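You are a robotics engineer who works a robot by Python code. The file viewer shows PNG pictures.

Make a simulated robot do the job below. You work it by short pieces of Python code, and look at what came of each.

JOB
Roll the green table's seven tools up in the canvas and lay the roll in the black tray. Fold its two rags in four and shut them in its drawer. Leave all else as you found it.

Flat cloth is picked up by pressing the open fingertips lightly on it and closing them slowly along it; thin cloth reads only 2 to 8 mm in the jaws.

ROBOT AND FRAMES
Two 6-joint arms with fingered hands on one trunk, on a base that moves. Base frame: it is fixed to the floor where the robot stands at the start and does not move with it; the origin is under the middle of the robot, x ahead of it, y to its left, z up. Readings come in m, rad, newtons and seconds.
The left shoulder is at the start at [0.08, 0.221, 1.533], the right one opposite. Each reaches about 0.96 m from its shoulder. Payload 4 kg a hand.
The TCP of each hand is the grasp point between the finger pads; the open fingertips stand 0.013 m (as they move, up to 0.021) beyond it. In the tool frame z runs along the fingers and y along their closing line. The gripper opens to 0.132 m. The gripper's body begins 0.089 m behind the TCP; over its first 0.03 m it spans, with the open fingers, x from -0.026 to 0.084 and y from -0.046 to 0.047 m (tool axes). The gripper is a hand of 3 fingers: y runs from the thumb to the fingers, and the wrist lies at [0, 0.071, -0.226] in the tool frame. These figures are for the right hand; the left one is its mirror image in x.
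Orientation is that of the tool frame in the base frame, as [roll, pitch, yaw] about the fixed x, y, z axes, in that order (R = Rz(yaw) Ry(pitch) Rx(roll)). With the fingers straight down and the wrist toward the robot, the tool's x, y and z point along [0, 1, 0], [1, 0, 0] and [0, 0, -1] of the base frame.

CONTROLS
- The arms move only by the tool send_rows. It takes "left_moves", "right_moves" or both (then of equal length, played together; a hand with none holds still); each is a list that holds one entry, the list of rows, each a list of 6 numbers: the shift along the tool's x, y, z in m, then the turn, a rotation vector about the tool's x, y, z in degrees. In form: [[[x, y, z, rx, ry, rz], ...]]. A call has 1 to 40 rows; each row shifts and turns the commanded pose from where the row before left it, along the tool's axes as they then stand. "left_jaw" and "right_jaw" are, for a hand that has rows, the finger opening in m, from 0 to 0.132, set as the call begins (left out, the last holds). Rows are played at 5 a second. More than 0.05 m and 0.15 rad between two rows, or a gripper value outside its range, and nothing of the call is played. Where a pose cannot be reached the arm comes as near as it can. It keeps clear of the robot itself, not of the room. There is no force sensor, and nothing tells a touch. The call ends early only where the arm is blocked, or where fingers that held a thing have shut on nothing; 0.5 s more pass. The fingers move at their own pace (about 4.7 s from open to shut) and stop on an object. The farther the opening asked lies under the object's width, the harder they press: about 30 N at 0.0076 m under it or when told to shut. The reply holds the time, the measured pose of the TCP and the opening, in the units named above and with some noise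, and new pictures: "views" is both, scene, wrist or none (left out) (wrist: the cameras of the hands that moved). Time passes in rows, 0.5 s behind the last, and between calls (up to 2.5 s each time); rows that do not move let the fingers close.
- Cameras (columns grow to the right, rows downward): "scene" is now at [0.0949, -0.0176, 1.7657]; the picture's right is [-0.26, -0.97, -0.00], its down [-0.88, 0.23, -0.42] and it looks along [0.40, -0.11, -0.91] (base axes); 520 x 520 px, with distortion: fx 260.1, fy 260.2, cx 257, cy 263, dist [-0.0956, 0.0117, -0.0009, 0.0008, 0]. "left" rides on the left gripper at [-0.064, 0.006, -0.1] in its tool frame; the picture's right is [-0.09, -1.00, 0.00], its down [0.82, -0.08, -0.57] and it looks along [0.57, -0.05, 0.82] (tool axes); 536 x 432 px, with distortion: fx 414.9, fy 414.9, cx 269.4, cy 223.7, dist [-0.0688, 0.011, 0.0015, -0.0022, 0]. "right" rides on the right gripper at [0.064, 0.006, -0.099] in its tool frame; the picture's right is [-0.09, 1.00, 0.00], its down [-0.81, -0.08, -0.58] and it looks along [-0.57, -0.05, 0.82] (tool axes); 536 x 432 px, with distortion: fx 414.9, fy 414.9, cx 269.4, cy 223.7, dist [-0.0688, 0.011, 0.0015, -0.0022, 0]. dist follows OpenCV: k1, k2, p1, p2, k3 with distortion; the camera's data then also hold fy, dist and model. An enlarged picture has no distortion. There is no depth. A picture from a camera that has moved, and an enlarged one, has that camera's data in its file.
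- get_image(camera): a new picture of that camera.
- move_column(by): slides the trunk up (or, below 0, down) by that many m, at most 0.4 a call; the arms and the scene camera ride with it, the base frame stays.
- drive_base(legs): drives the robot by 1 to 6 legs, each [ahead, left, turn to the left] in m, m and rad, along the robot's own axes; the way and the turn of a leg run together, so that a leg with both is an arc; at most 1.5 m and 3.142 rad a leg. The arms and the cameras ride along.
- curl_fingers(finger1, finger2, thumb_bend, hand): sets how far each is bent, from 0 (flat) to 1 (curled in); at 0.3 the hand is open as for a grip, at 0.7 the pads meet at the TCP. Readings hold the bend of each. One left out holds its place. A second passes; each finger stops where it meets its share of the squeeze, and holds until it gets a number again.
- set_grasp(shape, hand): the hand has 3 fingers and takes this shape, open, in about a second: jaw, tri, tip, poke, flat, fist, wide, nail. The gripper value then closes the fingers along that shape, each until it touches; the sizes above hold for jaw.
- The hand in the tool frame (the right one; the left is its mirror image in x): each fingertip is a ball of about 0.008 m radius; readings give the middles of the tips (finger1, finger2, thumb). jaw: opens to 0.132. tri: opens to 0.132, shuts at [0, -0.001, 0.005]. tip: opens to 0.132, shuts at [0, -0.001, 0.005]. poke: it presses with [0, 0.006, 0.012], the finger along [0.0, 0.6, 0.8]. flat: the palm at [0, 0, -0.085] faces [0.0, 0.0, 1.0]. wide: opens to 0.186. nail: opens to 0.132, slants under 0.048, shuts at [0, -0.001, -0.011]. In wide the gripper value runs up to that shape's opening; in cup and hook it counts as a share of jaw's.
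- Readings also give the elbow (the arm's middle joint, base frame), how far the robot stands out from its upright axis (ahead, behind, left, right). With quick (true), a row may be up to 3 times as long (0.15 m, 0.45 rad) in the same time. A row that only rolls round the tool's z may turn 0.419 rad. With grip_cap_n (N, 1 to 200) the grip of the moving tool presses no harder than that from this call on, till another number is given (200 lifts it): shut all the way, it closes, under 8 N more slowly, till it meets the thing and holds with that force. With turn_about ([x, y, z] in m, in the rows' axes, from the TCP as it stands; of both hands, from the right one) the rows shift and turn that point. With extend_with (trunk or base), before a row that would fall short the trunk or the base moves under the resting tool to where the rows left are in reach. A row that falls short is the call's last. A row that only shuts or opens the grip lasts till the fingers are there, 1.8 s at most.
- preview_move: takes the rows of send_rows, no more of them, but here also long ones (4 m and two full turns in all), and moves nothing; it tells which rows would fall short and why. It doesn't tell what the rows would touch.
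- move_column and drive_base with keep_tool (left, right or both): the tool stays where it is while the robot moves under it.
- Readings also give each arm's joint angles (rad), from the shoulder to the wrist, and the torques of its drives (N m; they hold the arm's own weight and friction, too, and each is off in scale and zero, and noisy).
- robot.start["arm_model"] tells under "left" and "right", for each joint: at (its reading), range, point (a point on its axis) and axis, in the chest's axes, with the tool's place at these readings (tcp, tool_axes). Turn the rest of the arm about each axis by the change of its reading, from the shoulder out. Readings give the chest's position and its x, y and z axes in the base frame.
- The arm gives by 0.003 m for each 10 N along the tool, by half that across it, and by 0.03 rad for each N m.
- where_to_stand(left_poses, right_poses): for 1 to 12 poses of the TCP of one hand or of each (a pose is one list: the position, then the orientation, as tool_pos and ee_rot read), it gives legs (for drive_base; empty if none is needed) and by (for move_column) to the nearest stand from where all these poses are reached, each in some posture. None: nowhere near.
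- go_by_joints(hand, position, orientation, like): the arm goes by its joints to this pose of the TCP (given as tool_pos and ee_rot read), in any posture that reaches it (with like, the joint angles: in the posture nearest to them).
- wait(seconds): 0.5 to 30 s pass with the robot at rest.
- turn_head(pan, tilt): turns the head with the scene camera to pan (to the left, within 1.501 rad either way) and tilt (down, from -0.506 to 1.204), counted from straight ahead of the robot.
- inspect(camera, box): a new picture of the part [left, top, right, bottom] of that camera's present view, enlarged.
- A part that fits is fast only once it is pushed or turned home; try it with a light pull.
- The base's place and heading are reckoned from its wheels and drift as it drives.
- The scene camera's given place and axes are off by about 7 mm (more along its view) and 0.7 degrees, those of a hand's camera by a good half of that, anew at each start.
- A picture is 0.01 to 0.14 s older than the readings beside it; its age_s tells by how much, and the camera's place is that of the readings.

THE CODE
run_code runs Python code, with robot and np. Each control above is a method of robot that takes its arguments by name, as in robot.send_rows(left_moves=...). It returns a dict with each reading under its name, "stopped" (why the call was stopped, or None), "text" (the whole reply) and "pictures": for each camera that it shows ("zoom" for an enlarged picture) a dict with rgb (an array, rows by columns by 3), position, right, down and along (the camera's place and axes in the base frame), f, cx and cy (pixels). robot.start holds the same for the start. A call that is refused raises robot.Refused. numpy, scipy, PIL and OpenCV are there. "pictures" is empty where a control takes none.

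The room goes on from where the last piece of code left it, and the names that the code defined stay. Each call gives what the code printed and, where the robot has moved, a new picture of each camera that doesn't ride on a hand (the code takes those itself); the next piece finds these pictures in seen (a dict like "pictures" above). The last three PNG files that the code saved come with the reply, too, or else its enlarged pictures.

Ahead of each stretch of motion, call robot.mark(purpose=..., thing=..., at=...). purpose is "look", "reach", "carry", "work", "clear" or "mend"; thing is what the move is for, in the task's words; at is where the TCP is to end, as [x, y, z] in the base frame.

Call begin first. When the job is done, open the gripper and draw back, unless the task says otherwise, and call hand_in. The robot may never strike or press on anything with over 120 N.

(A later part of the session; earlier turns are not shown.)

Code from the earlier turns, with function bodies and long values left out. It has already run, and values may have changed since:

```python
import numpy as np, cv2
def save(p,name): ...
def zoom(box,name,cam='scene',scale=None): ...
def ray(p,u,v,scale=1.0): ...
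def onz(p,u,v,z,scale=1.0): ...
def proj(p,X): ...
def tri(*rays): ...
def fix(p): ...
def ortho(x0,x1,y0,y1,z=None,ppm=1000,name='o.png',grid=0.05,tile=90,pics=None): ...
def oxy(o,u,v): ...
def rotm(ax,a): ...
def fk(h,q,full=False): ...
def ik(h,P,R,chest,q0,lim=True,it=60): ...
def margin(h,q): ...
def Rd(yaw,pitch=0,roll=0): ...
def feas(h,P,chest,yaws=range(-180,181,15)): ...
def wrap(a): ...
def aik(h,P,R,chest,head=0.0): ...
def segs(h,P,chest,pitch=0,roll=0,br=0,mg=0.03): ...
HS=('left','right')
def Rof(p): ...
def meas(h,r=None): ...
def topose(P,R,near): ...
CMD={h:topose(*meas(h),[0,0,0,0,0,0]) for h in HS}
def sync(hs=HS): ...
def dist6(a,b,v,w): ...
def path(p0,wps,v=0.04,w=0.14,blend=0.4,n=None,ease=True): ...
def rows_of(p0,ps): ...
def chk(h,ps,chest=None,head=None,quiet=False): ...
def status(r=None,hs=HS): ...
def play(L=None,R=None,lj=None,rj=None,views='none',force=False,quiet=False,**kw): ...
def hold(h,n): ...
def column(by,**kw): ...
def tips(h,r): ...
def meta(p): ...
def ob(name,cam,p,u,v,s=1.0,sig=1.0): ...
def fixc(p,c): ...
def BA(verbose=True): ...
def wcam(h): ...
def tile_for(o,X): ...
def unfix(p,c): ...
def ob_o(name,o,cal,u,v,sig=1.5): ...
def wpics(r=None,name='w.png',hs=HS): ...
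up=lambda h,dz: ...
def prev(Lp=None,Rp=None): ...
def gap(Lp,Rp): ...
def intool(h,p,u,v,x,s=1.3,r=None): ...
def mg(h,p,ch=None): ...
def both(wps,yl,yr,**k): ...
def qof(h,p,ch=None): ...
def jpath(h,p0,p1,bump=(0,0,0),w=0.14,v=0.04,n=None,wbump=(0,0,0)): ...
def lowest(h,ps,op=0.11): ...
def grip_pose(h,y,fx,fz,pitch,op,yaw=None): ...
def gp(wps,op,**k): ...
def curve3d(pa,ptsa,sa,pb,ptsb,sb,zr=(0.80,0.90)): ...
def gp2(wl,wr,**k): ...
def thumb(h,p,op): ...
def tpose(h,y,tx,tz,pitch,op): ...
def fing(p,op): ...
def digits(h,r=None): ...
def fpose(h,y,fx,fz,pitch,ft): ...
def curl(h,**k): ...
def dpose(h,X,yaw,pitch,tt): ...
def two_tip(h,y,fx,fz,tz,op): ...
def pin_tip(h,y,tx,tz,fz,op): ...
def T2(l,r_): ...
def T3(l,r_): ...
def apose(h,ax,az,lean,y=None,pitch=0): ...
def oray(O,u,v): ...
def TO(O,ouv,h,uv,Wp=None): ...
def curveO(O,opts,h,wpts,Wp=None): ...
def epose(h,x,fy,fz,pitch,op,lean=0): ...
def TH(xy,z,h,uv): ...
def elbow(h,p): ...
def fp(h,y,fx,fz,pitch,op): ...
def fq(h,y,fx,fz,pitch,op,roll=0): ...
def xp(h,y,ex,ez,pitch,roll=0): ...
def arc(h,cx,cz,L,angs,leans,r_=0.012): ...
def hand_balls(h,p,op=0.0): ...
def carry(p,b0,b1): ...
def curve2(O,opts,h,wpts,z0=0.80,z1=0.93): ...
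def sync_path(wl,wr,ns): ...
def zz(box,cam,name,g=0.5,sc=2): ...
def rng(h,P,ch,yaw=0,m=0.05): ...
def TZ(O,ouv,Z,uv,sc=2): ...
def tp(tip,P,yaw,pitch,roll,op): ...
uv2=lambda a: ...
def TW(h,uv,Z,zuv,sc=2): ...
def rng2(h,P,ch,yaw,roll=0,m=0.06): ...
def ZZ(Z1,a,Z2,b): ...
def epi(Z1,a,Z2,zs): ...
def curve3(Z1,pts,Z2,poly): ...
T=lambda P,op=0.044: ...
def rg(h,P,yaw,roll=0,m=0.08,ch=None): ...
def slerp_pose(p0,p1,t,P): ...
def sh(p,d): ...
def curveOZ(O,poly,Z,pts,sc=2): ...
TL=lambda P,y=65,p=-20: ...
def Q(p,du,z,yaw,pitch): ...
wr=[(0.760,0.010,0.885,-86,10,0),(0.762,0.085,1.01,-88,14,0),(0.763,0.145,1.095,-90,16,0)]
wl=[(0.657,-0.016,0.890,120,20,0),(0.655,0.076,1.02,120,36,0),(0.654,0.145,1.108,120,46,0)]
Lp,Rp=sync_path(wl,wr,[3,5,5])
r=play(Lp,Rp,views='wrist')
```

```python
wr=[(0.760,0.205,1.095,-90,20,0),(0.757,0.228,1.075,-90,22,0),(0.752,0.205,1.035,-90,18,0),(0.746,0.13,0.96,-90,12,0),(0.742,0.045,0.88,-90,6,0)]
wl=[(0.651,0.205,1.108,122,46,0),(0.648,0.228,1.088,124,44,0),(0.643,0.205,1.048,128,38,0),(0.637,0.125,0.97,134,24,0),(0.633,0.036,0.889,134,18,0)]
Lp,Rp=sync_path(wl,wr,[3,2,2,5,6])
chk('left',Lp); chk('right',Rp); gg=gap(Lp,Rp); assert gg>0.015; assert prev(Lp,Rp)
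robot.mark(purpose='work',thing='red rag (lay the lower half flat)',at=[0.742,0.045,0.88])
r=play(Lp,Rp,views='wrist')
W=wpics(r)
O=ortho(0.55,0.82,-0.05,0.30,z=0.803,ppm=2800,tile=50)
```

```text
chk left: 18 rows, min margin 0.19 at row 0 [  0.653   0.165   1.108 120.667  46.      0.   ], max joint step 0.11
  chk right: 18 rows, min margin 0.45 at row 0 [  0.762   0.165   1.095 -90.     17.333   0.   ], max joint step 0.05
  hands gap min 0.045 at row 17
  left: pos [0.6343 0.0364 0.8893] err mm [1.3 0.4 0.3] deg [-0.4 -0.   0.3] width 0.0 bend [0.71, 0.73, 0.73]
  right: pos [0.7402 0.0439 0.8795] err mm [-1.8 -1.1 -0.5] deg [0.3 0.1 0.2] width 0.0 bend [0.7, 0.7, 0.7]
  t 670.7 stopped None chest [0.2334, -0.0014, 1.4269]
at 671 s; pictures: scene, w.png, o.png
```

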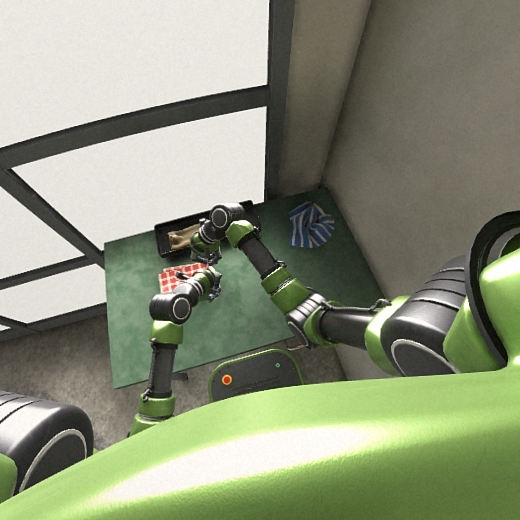

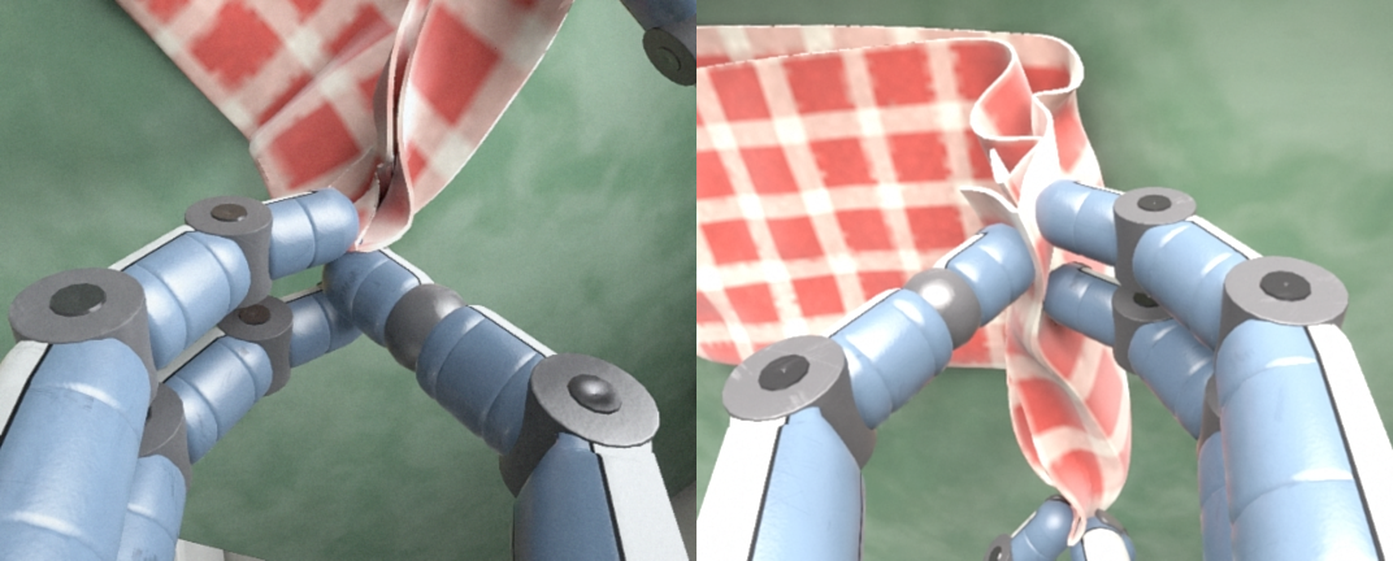

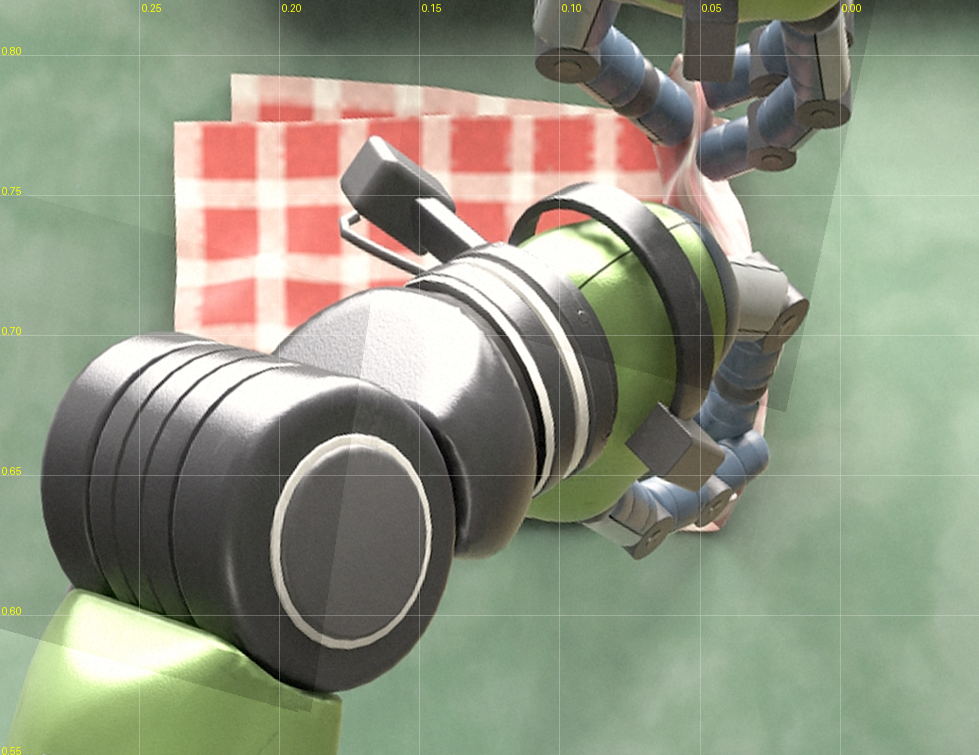

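```python
print([np.round(onz(W['right'],u,v,0.806,1.3),3) for u,v in [(2,356),(150,365),(290,368)]])
wr=[(0.748,0.072,0.895,-90,4,0),(0.754,0.112,0.893,-90,2,0),(0.760,0.162,0.858,-90,0,0),(0.762,0.188,0.832,-90,-2,0),(0.762,0.191,0.824,-90,-3,0)]
wl=[(0.640,0.072,0.905,138,18,0),(0.646,0.118,0.903,146,16,0),(0.651,0.176,0.864,156,12,0),(0.653,0.206,0.835,163,9,0),(0.653,0.209,0.826,165,8,0)]
Lp,Rp=sync_path(wl,wr,[2,2,3,3,1])
chk('left',Lp); chk('right',Rp); gg=gap(Lp,Rp); assert gg>0.015; assert prev(Lp,Rp)
robot.mark(purpose='work',thing='red rag (second fold)',at=[0.762,0.191,0.824])
r=play(Lp,Rp,views='wrist')
W=wpics(r)
O=ortho(0.58,0.83,0.03,0.30,z=0.803,ppm=3400,tile=50)
```

```text
[array([0.643, 0.235, 0.806]), array([0.639, 0.156, 0.806]), array([0.638, 0.087, 0.806])]
  chk left: 11 rows, min margin 0.31 at row 10 [  0.653   0.209   0.826 165.      8.      0.   ], max joint step 0.06
  chk right: 11 rows, min margin 0.57 at row 0 [  0.745   0.058   0.888 -90.      5.      0.   ], max joint step 0.10
  hands gap min 0.036 at row 10
  left: pos [0.6533 0.2101 0.8262] err mm [0.3 1.1 0.2] deg [-0.1 -0.1  0.1] width 0.0 bend [0.71, 0.73, 0.73]
  right: pos [0.7601 0.1907 0.8241] err mm [-1.9 -0.3  0.1] deg [-0.  -0.1  0.1] width 0.0 bend [0.7, 0.7, 0.7]
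  t 673.4 stopped None chest [0.2334, -0.0009, 1.4269]
at 673 s; pictures: scene, w.png, o.png
```

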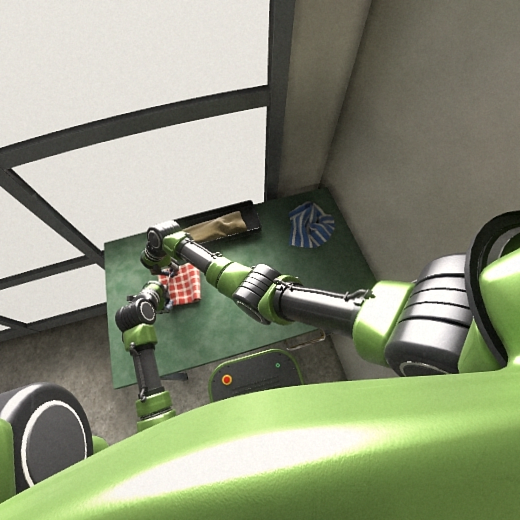

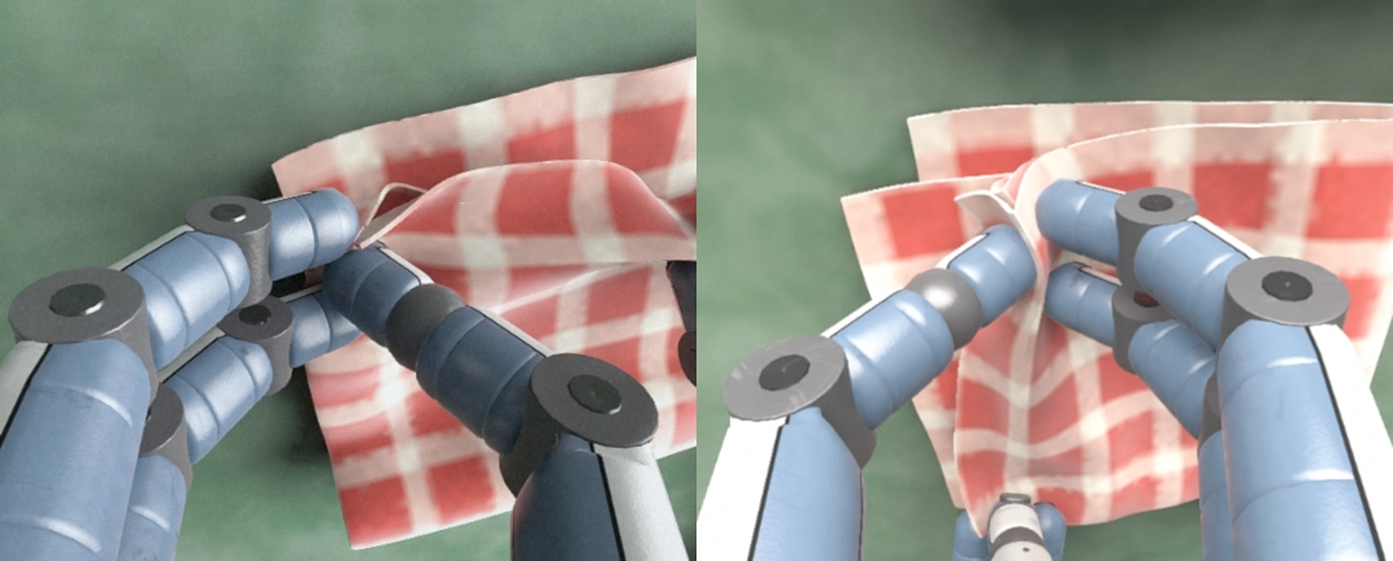

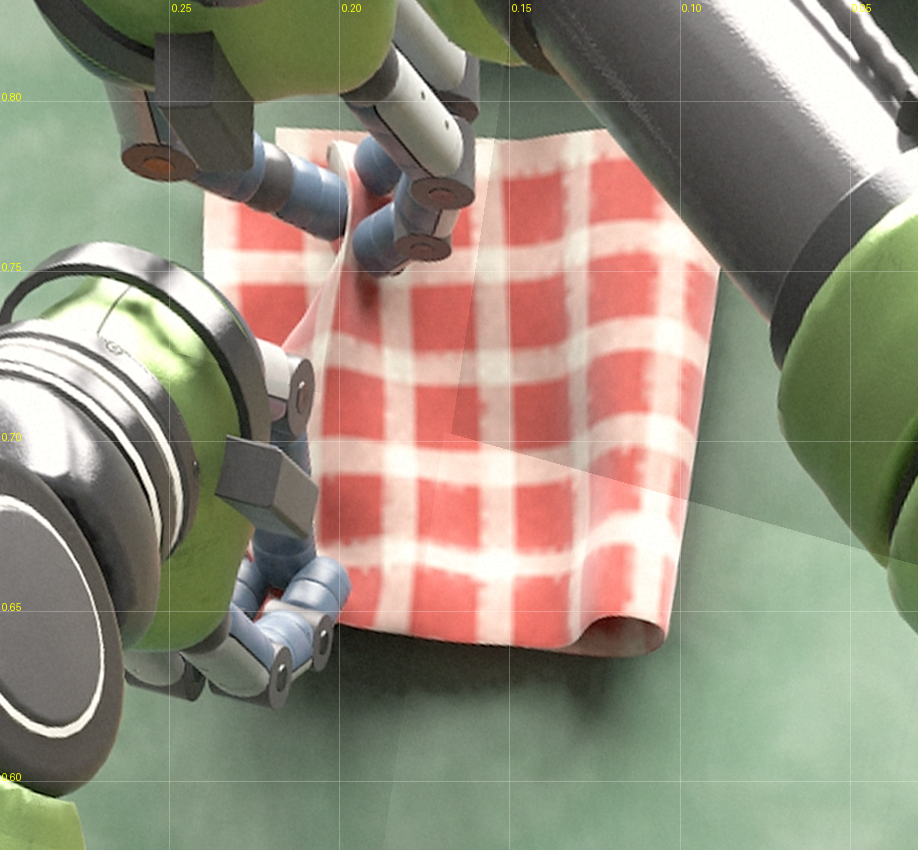

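```python
print('M2',np.round(onz(W['left'],272,163,0.806,1.3),3),np.round(onz(W['left'],690,58,0.804,1.3),3),'far',np.round(onz(W['right'],841-697,197,0.804,1.3),3),np.round(onz(W['right'],907-697,118,0.802,1.3),3))
l0=CMD['left'].copy(); r0=CMD['right'].copy()
Lp,Rp=sync_path([sh(l0,[0.003,0.008,0.003])],[sh(r0,[0.002,0.003,0.004])],[2])
r=play(Lp,Rp,quiet=True)
l0=CMD['left'].copy(); r0=CMD['right'].copy(); Lp=[];Rp=[]
for i in range(6):
    op=min(0.03,0.0056*(i+1)); t=(i+1)/6
    Lp.append(sh(l0,uv2(165)*op/2+np.array([0,0,0.008*t*t]))); Rp.append(sh(r0,uv2(90)*op/2+np.array([0,0,0.008*t*t])))
Lp+=path(Lp[-1],[list(sh(Lp[-1],[-0.002,0,0.03]))+[0.02],(0.60,0.25,0.93,150,15,0,0.03)],ease=False)
Rp+=path(Rp[-1],[list(sh(Rp[-1],[0,0.002,0.03]))+[0.02],(0.755,0.13,0.93,-95,8,0,0.03),(0.74,0.04,0.95,-100,12,0)],ease=False)
chk('left',Lp); chk('right',Rp); gg=gap(Lp,Rp); assert gg>0.015; assert prev(Lp,Rp)
robot.mark(purpose='clear',thing='red rag (let go of the second fold)',at=[0.74,0.04,0.95])
r=play(Lp,Rp,lj=0.03,rj=0.03,views='wrist')
W=wpics(r)
O=ortho(0.58,0.83,0.03,0.30,z=0.803,ppm=3400,tile=50)
```

```text
M2 [0.644 0.233 0.806] [0.747 0.238 0.804] far [0.774 0.238 0.804] [0.791 0.218 0.802]
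  chk left: 11 rows, min margin 0.25 at row 10 [  0.6    0.25   0.93 150.    15.     0.  ], max joint step 0.18
  chk right: 14 rows, min margin 0.57 at row 13 [   0.74    0.04    0.95 -100.     12.      0.  ], max joint step 0.17
  hands gap min 0.038 at row 0
left hand would fall short: row 10, 11 (row 10: the arm would meet the robot's body; short by 0.023 m and 0.087 rad; the last pose is in reach with the trunk moved by -0.1 m; with extend_with the robot looks for a place from which the rows are in reach)
left fingertips at the last pose, as now bent (base frame): [[0.603, 0.263, 0.925], [0.595, 0.24, 0.926], [0.605, 0.248, 0.929]]
right fingertips at the last pose, as now bent (base frame): [[0.749, 0.031, 0.943], [0.726, 0.037, 0.943], [0.74, 0.05, 0.948]]
Traceback (most recent call last):
  File "code277", line 11, in <module>
    chk('left',Lp); chk('right',Rp); gg=gap(Lp,Rp); assert gg>0.015; assert prev(Lp,Rp)
                                                                            ~~~~^^^^^^^
AssertionError
at 675 s; pictures: scene
```

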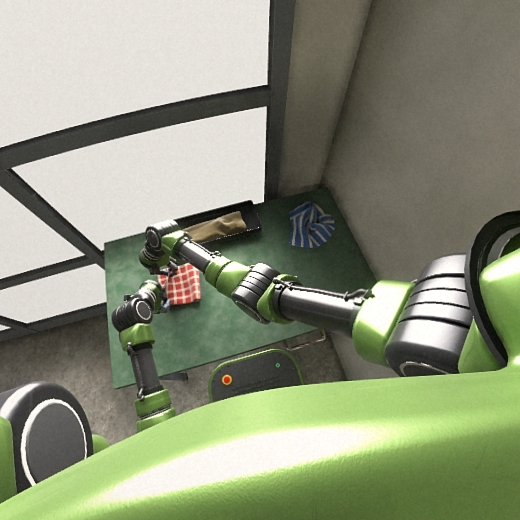

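```python
l0=CMD['left'].copy(); r0=CMD['right'].copy(); Lp=[];Rp=[]
for i in range(6):
    op=min(0.03,0.0056*(i+1)); t=(i+1)/6
    Lp.append(sh(l0,uv2(165)*op/2+np.array([0,-0.004*t,0.008*t*t]))); Rp.append(sh(r0,uv2(90)*op/2+np.array([0,0,0.008*t*t])))
Lp+=path(Lp[-1],[list(sh(Lp[-1],[-0.002,0,0.03]))+[0.02],(0.66,0.30,0.93,125,5,0,0.03)],ease=False)
Rp+=path(Rp[-1],[list(sh(Rp[-1],[0,0.002,0.03]))+[0.02],(0.755,0.13,0.93,-95,8,0,0.03),(0.74,0.04,0.95,-100,12,0)],ease=False)
chk('left',Lp); chk('right',Rp); gg=gap(Lp,Rp); assert gg>0.015; assert prev(Lp,Rp)
robot.mark(purpose='clear',thing='red rag (let go of the second fold)',at=[0.74,0.04,0.95])
r=play(Lp,Rp,lj=0.03,rj=0.03,views='wrist')
W=wpics(r)
O=ortho(0.58,0.83,0.03,0.30,z=0.803,ppm=3400,tile=50)
```

```text
chk left: 13 rows, min margin 0.25 at row 12 [  0.66   0.3    0.93 125.     5.     0.  ], max joint step 0.19
  chk right: 14 rows, min margin 0.57 at row 13 [   0.74    0.04    0.95 -100.     12.      0.  ], max joint step 0.17
  hands gap min 0.038 at row 0
  left: pos [0.6605 0.3011 0.9304] err mm [0.5 1.1 0.4] deg [-0.3  0.1 -0. ] width 0.0307 bend [0.61, 0.61, 0.6]
  right: pos [0.7382 0.0398 0.9497] err mm [-1.8 -0.2 -0.3] deg [-0.2  0.2  0.2] width 0.0313 bend [0.61, 0.61, 0.6]
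  t 678.1 stopped None chest [0.2336, -0.0012, 1.4269]
at 678 s; pictures: scene, w.png, o.png
```

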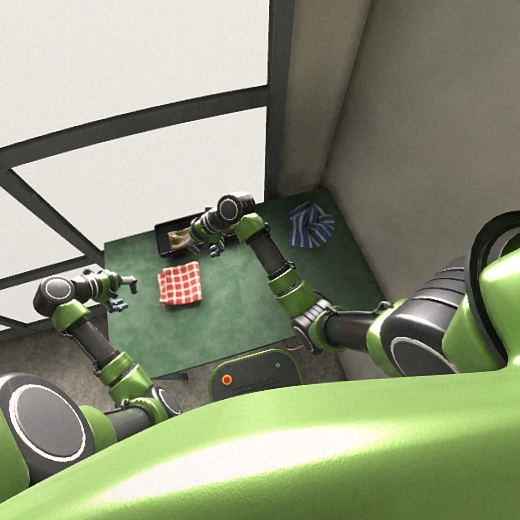

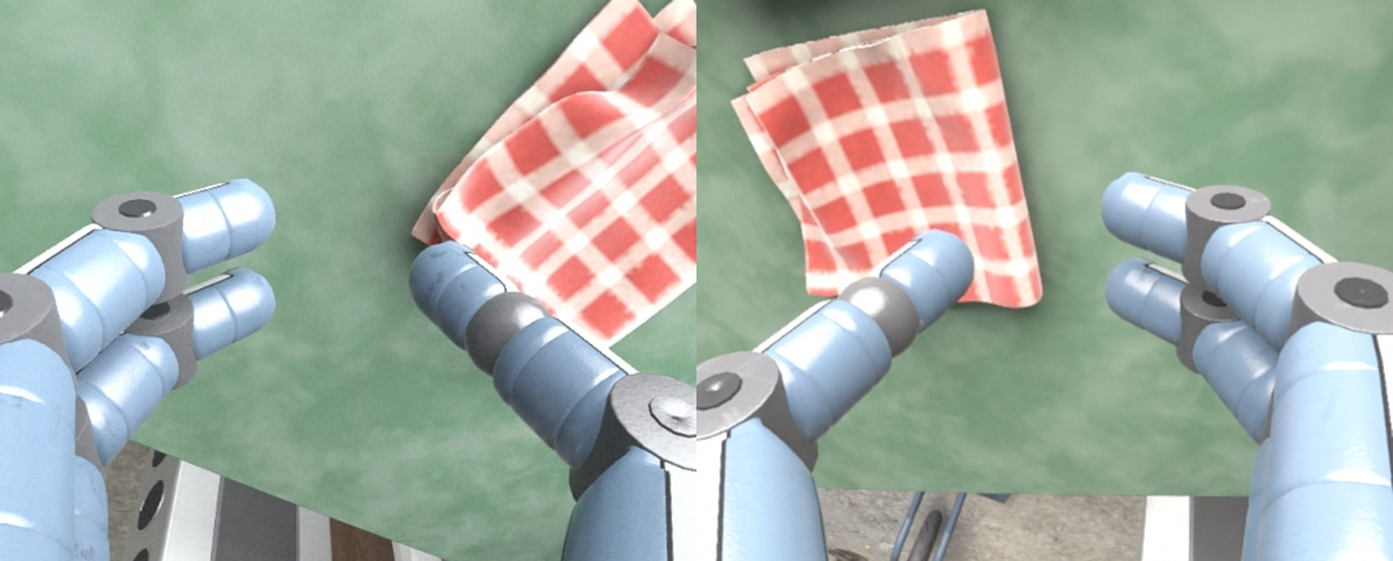

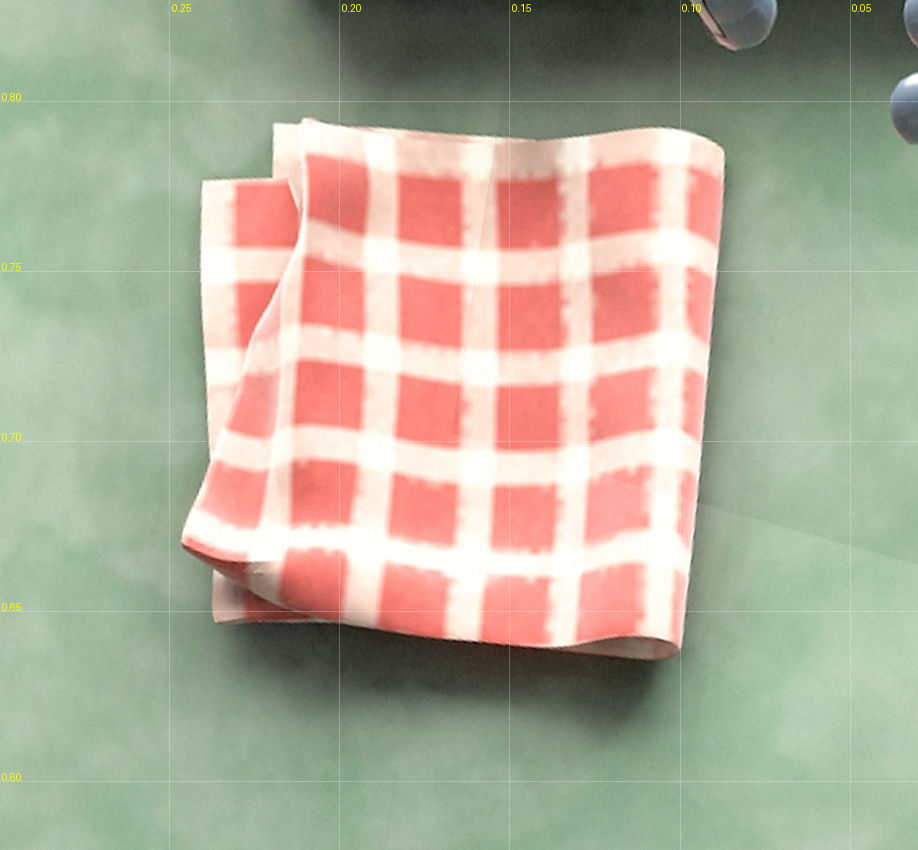

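```python
e1=uv2(-24.6); e2=uv2(-113.8); C1=np.array([0.7625,-0.2627,0])
c=C1+e2*(0.003+0.0225)+e1*0.016; gC=np.r_[c[:2],0.8135,66,0,0]; print(gC)
WL=np.array([0.73,-0.13,0.90,80,6,0]); WR=np.array([0.60,-0.36,0.97,-155,8,0])
for cz in (1.427,1.34,1.31,1.28):
    ch=np.array([0.233,-0.002,cz]); print(cz,mg('left',WL,ch),mg('right',WR,ch),mg('left',gC,ch),mg('left',gC+[0,0,0.04,0,0,0],ch),mg('left',(0.64,-0.05,0.88,50,-10,0),ch),mg('left',(0.60,-0.0,0.87,30,-30,0),ch))
Lp=path(CMD['left'],[(0.70,0.10,0.93,100,8,0),WL],v=0.04); Rp=path(CMD['right'],[(0.68,-0.18,0.97,-125,10,0),WR],v=0.04)
chk('left',Lp); chk('right',Rp); gap(Lp,Rp); print(prev(Lp,Rp),lowest('right',Rp,0.03)['ymin'])
```

```text
[ 0.7668 -0.2927  0.8135 66.      0.      0.    ]
1.427 0.55 0.26 None None 0.16 0.14
1.34 0.38 0.1 None 0.53 -0.04 -0.12
1.31 0.32 0.06 0.46 0.62 -0.11 -0.21
1.28 0.26 -0.01 0.63 0.55 -0.18 -0.3
  chk left: 12 rows, min margin 0.26 at row 0 [  0.664   0.28    0.93  122.562   5.293   0.   ], max joint step 0.12
  chk right: 12 rows, min margin 0.26 at row 10 [   0.608   -0.342    0.97  -152.054    8.196    0.   ], max joint step 0.12
  hands gap min 0.165 at row 5
True -0.4680065445066807
at 678 s; pictures: scene
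```

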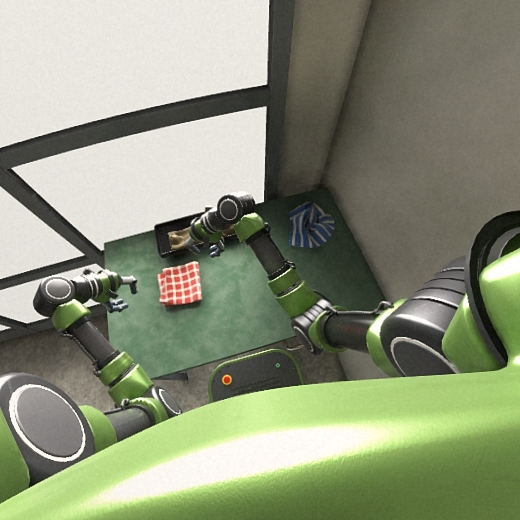

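```python
dz=np.array([0,0,0.117,0,0,0]); WR=np.array([0.62,-0.37,0.93,-155,0,0])
print(mg('right',WR+dz))
Lp=path(CMD['left'],[WL+dz,gC+dz+[0,0,0.04,0,0,0],gC+dz],v=0.045); Rp=path(CMD['right'],[WR+dz],v=0.045)
print(prev(Lp,Rp)); gap([gC,gC+[0,0,0.04,0,0,0],WL],[WR]*3)
for w in [(0.62,-0.37,0.93,-155,0,0),(0.63,-0.38,0.93,-150,-10,0),(0.60,-0.39,0.93,-170,-5,0)]:
    w=np.array(w); print(w,mg('right',w+dz),prev(None,path(CMD['right'],[w+dz],v=0.045)),lowest('right',[w],0.03)['ymin']); gap([gC],[w])
```

```text
0.09
True
  hands gap min 0.066 at row 1
[   0.62   -0.37    0.93 -155.      0.      0.  ] 0.09 True -0.46500589658358965
  hands gap min 0.074 at row 0
right hand would fall short: row 10, 11 (row 10: joint 5 at its end (1 is at the shoulder); short by 0.008 m and 0.017 rad; the last pose is in reach with the trunk moved by 0.05 m; with extend_with the robot looks for a place from which the rows are in reach)
right fingertips at the last pose, as now bent (base frame): [[0.615, -0.402, 1.046], [0.603, -0.381, 1.046], [0.65, -0.368, 1.038]]
[   0.63   -0.38    0.93 -150.    -10.      0.  ] -0.04 False -0.46033843115557027
  hands gap min 0.061 at row 0
[   0.6    -0.39    0.93 -170.     -5.      0.  ] 0.1 True -0.4784157357987402
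  hands gap min 0.098 at row 0
at 678 s; pictures: scene
```

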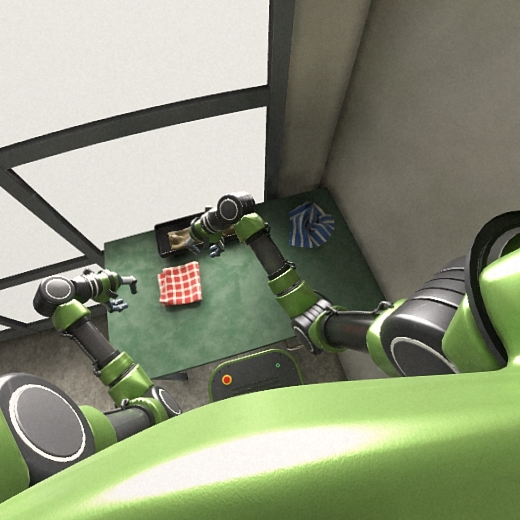

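```python
WR=np.array([0.60,-0.37,0.925,-160,3,0]); print(mg('right',WR+dz)); assert mg('right',WR+dz)>0.08
assert prev(None,path(CMD['right'],[WR+dz],v=0.045))
Lp=path(CMD['left'],[(0.70,0.10,0.93,100,8,0),WL],v=0.04); Rp=path(CMD['right'],[(0.68,-0.18,0.96,-125,8,0),WR],v=0.04)
assert gap(Lp,Rp)>0.03 and prev(Lp,Rp)
robot.mark(purpose='reach',thing='blue rag (its free corner)',at=[float(v) for v in gC[:3]])
r=play(Lp,Rp,lj=0.028,quiet=True)
c0={h:CMD[h].copy() for h in HS}
r=column(-0.117,keep_tool='both')
Lp=path(CMD['left'],[gC+[-0.004,0.02,0.06,0,0,0],list(gC+[0,0,0.03,0,0,0])+[0.02]],v=0.035)
assert gap(Lp,hold('right',1))>0.03 and prev(Lp,None)
r=play(Lp,None,views='wrist')
W=wpics(r)
```

```text
0.13
  hands gap min 0.167 at row 5
  left: pos [ 0.7321 -0.1287  0.9013] err mm [0. 0. 0.] deg [ 0. -0. -0.] width 0.0285 bend [0.61, 0.61, 0.61]
  right: pos [ 0.6001 -0.3703  0.9255] err mm [0. 0. 0.] deg [0. 0. 0.] width 0.0313 bend [0.61, 0.61, 0.6]
  t 684.4 stopped None chest [0.2338, -0.0033, 1.3102]
  hands gap min 0.087 at row 6
  left: pos [ 0.7661 -0.293   0.8434] err mm [-0.7 -0.3 -0.1] deg [ 0.1  0.4 -0.2] width 0.0285 bend [0.61, 0.61, 0.61]
  t 686.2 stopped None chest [0.234, -0.0041, 1.3102]
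at 686 s; pictures: scene, w.png
```

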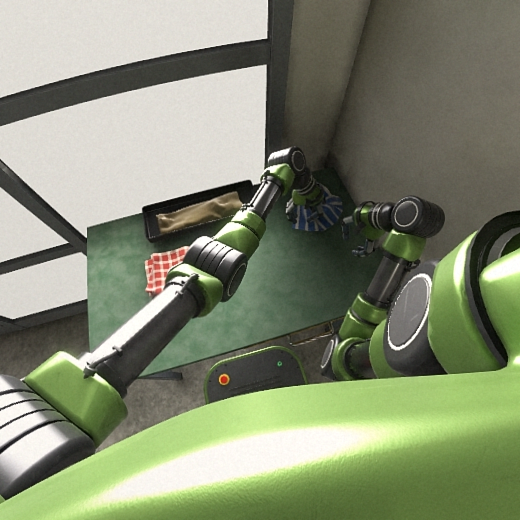

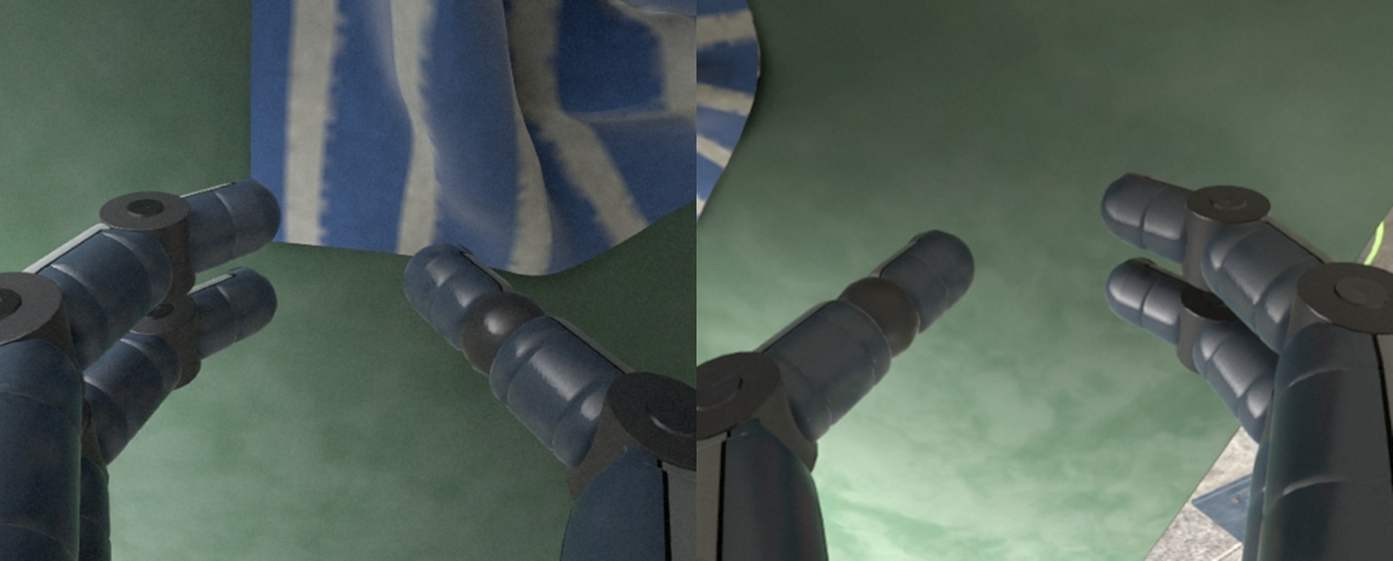

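```python
T_=tips('left',r).copy(); T_[:,2]=0.802; uv=proj(W['left'],T_)*1.3; print(np.round(uv))
a=onz(W['left'],251,100,0.802,1.3); b=onz(W['left'],251,170,0.802,1.3); c1=onz(W['left'],290,243,0.802,1.3); print(a,b,c1)
ein=(T_-b)@e2; ealong=(T_-c1)@e1; print('inside the stripe edge',ein,'from the cross edge',ealong)
d=e2*(0.004-ein[:2].mean())+e1*(0.005-ealong[:2].min()); print(d)
g=gC+np.r_[d,0,0,0]; g[2]=0.8128
Lp=path(CMD['left'],[list(g+[0,0,0.008,0,0,0])+[0.012],list(g)+[0.004]],blend=0.2)
assert prev(Lp,None)
r=play(Lp,None); print(np.round(tips('left',r),4))
r=play(hold('left',8),None,lj=0.0,grip_cap_n=8,views='wrist')
zL=zz([100,40,460,330],'left','zl.png',0.5,2)
```

```text
[[266. 149.]
 [263. 226.]
 [421. 204.]]
[ 0.7999 -0.2798  0.802 ] [ 0.7822 -0.2717  0.802 ] [ 0.7569 -0.273   0.802 ]
inside the stripe edge [0.0042 0.0032 0.0487] from the cross edge [0.029  0.0049 0.0169]
[ 0.     -0.0004  0.    ]
  left: pos [ 0.7664 -0.2936  0.8152] err mm [-0.4 -0.5  2.4] deg [ 0.  -0.1 -0.2] width 0.0288 bend [0.62, 0.61, 0.61]
  t 687.7 stopped None chest [0.2333, -0.0035, 1.3103]
[[ 0.7863 -0.2787  0.8102]
 [ 0.7643 -0.2682  0.8097]
 [ 0.7572 -0.3143  0.8116]]
  left: pos [ 0.7666 -0.2945  0.8156] err mm [-0.2 -1.4  2.8] deg [-0.2 -0.  -0.2] width 0.0 bend [0.71, 0.71, 0.7]
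  t 691.1 stopped None chest [0.2331, -0.0037, 1.3102]
at 691 s; pictures: scene, zl.png
```

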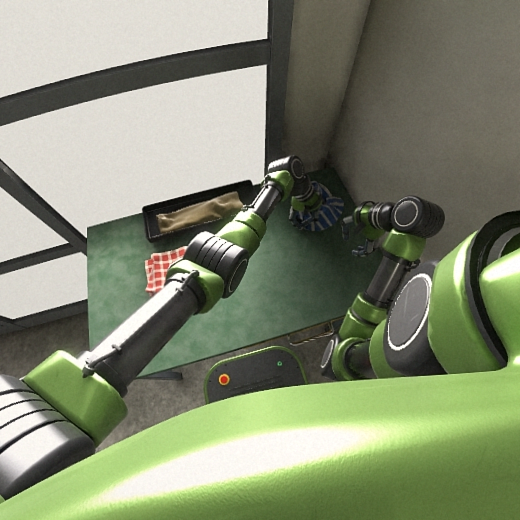

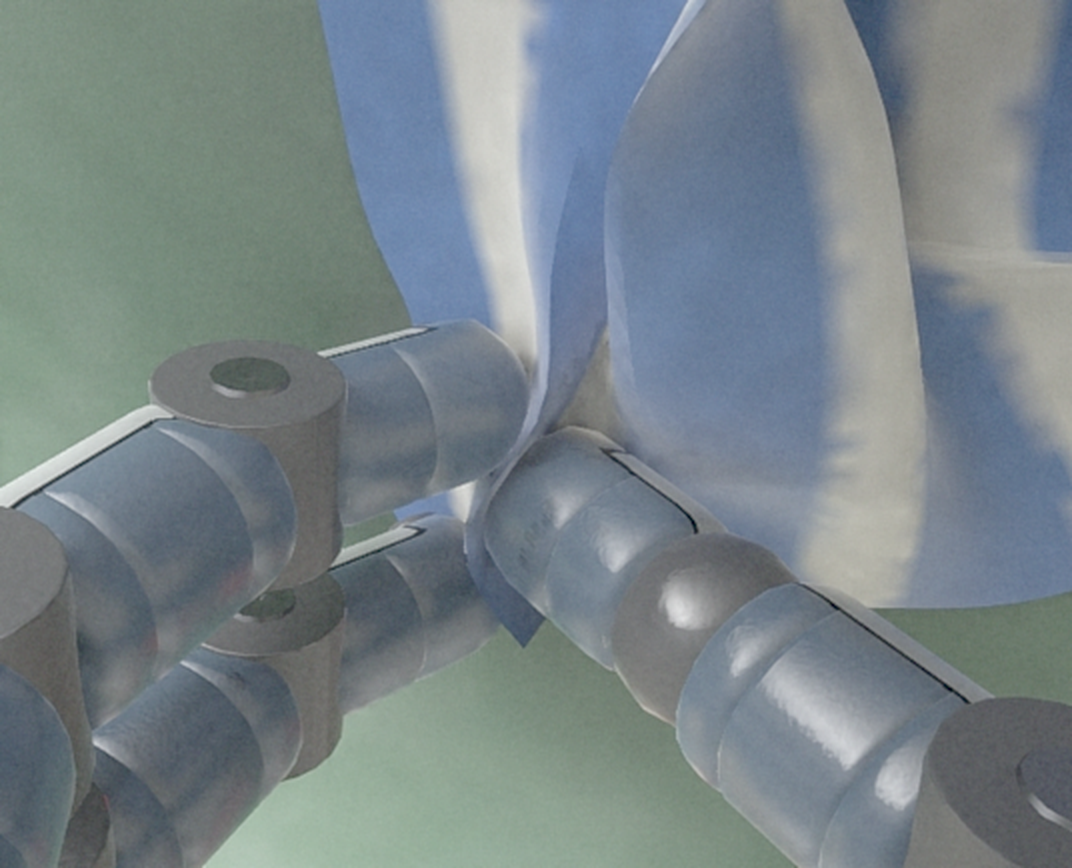

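```python
Lp=path(CMD['left'],[(0.762,-0.288,0.845,66,0,0,0.015),(0.73,-0.20,0.905,70,0,0),(0.69,-0.125,0.915,72,-3,0)],v=0.025)
chk('left',Lp); assert gap(Lp,hold('right',1))>0.03 and prev(Lp,None)
robot.mark(purpose='carry',thing='blue rag (draw it out by its corner)',at=[0.69,-0.125,0.915])
r=play(Lp,None,grip_cap_n=16,views='wrist')
W=wpics(r)
O=ortho(0.60,0.96,-0.50,-0.08,z=0.803,ppm=2400,tile=60)
```

```text
chk left: 11 rows, min margin 0.13 at row 10 [ 0.69  -0.125  0.915 72.    -3.     0.   ], max joint step 0.18
  hands gap min 0.086 at row 2
  left: pos [ 0.6893 -0.1251  0.9143] err mm [-0.7 -0.1 -0.7] deg [-0.2  0.1 -0. ] width 0.0 bend [0.72, 0.72, 0.71]
  t 693.9 stopped None chest [0.2336, -0.0034, 1.3102]
at 695 s; pictures: scene, w.png, o.png
```

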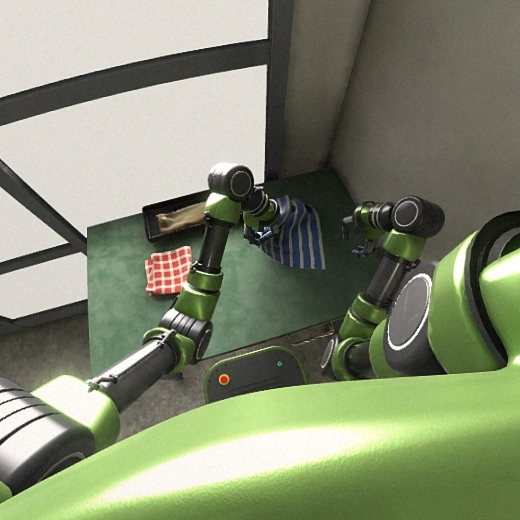

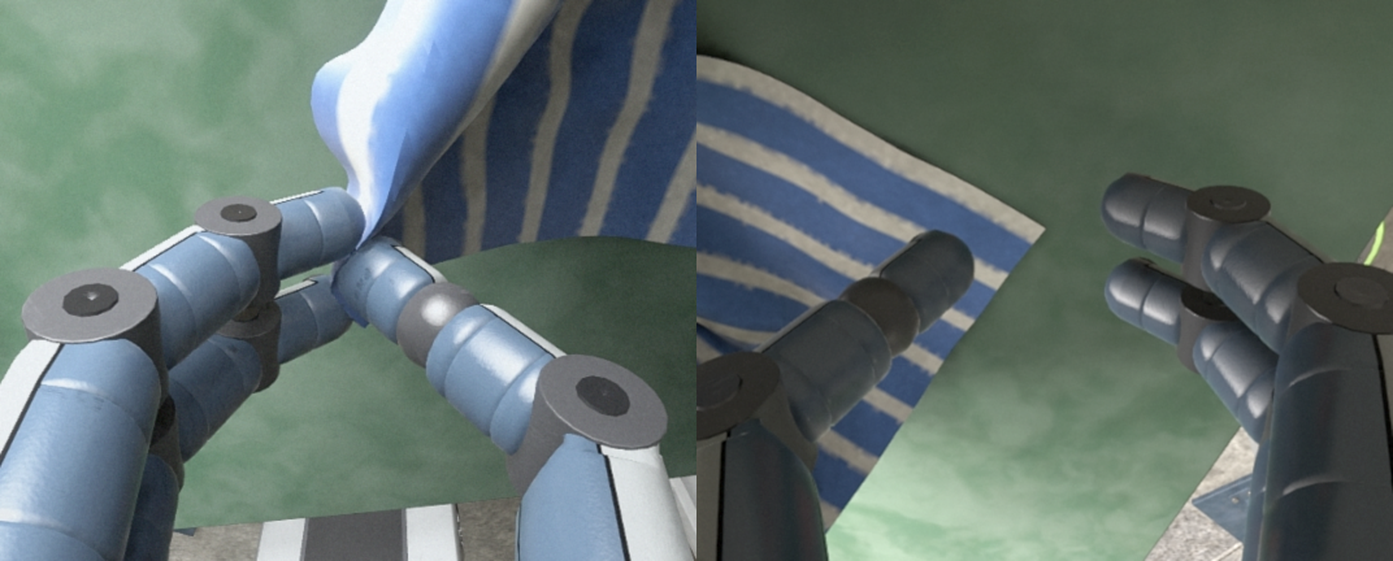

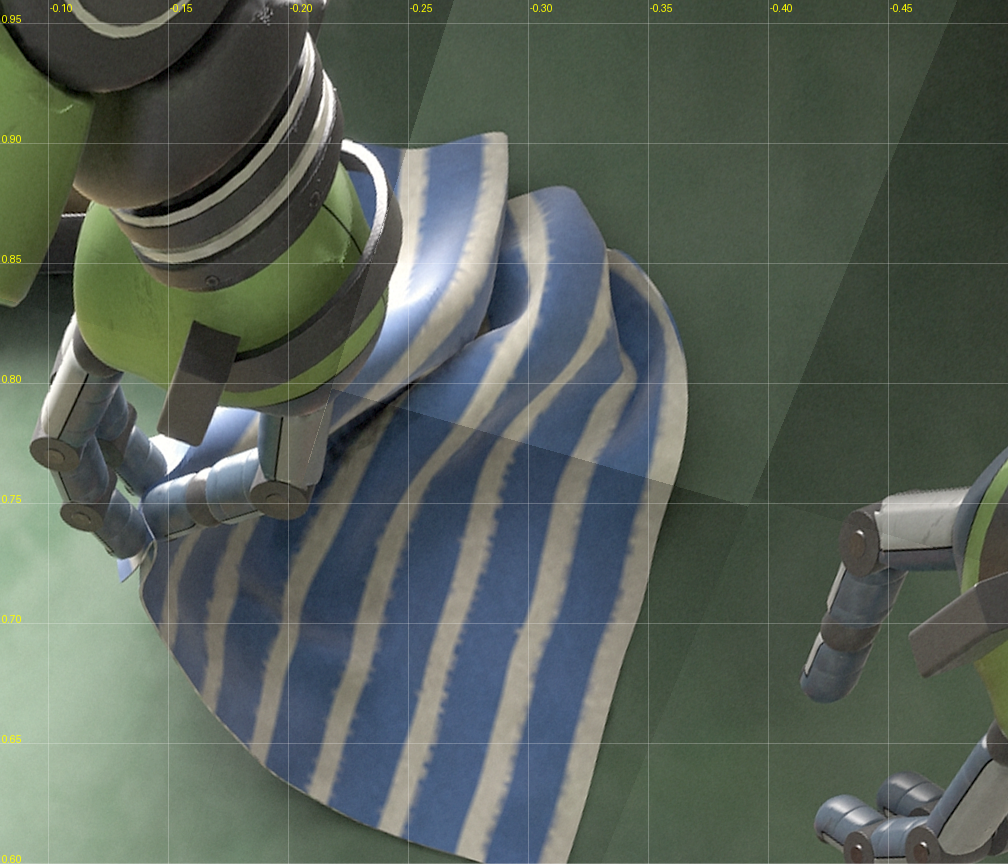

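```python
P=lambda u,v: onz(W['right'],u-697,v,0.802,1.3)
C3=P(1045,230); a=P(975,322); b=P(905,415); s_=P(945,170); print(C3,a,b,s_)
ec=(a-C3); ec/=np.linalg.norm(ec); es=(s_-C3); es/=np.linalg.norm(es); print(np.degrees(np.arctan2(ec[1],ec[0])),np.degrees(np.arctan2(es[1],es[0])))
print('stripe pitch',np.linalg.norm(P(1040,236)-P(1002,286)),np.linalg.norm(P(1002,286)-P(968,330)),np.linalg.norm(P(968,330)-P(936,372)))
for cz in (1.31,1.45,1.55):
    ch=np.array([0.233,-0.003,cz]); print(cz,[(y,mg('right',(0.62,-0.305,0.814,y,0,0),ch)) for y in (-107,-150,-170,-175,-180,-185,-190)])
```

```text
[ 0.5904 -0.3127  0.802 ] [ 0.6123 -0.2471  0.802 ] [ 0.6412 -0.1592  0.802 ] [ 0.6417 -0.3296  0.802 ]
71.5887507406609 -18.32305013475719
stripe pitch 0.03595913355297076 0.036266850859720055 0.039383385125644176
1.31 [(-107, 0.0), (-150, 0.34), (-170, 0.3), (-175, 0.28), (-180, 0.17), (-185, 0.07), (-190, -0.04)]
1.45 [(-107, 0.31), (-150, 0.72), (-170, 0.54), (-175, 0.42), (-180, 0.29), (-185, 0.15), (-190, 0.0)]
1.55 [(-107, 0.54), (-150, 0.94), (-170, 0.72), (-175, 0.57), (-180, 0.42), (-185, 0.24), (-190, 0.05)]
at 695 s; pictures: none, as the robot has not moved
```

```python
ec[2]=0; es[2]=0
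f_minus=C3+ec*0.005+es*0.0105           # the finger nearer the side edge
Fm=f_minus+np.array([0,0.012,0])
g=tp('fing',(Fm[0],Fm[1],0.8082),-180,0,0,0.029); print(g,mg('right',g))
Rp=path(CMD['right'],[list(g+[0,0,0.035,0,0,0]),list(g+[0,0,0.008,0,0,0])+[0.014],list(g)+[0.004]],v=0.03,blend=0.3)
chk('right',Rp); assert gap(hold('left',1),Rp)>0.03 and prev(None,Rp)
robot.mark(purpose='reach',thing='blue rag (the neighbouring corner)',at=[float(v) for v in g[:3]])
r=play(None,Rp,rj=0.029,views='wrist'); print(np.round(tips('right',r),4))
z1=zz([100,40,460,330],'right','z1.png',0.5,2)
r=play(None,hold('right',8),rj=0.0,grip_cap_n=8,views='wrist')
zR=zz([100,40,460,330],'right','zr.png',0.5,2)
```

```text
[   0.6245   -0.2992    0.8132 -180.        0.        0.    ] 0.15
  chk right: 9 rows, min margin 0.13 at row 0 [   0.603   -0.361    0.916 -162.539    2.532    0.1  ], max joint step 0.13
  hands gap min 0.084 at row 4
  right: pos [ 0.6245 -0.2986  0.815 ] err mm [0.  0.6 1.8] deg [0.2 0.1 0.4] width 0.0285 bend [0.61, 0.62, 0.61]
  t 699.3 stopped None chest [0.233, -0.0028, 1.3103]
[[ 0.6028 -0.311   0.81  ]
 [ 0.6033 -0.2873  0.8092]
 [ 0.6481 -0.2982  0.8113]]
  right: pos [ 0.6249 -0.2987  0.8153] err mm [0.4 0.5 2.1] deg [ 0.1 -0.1  0.4] width 0.0 bend [0.7, 0.71, 0.7]
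  t 703.2 stopped None chest [0.2331, -0.0028, 1.3102]
at 703 s; pictures: scene, z1.png, zr.png
```

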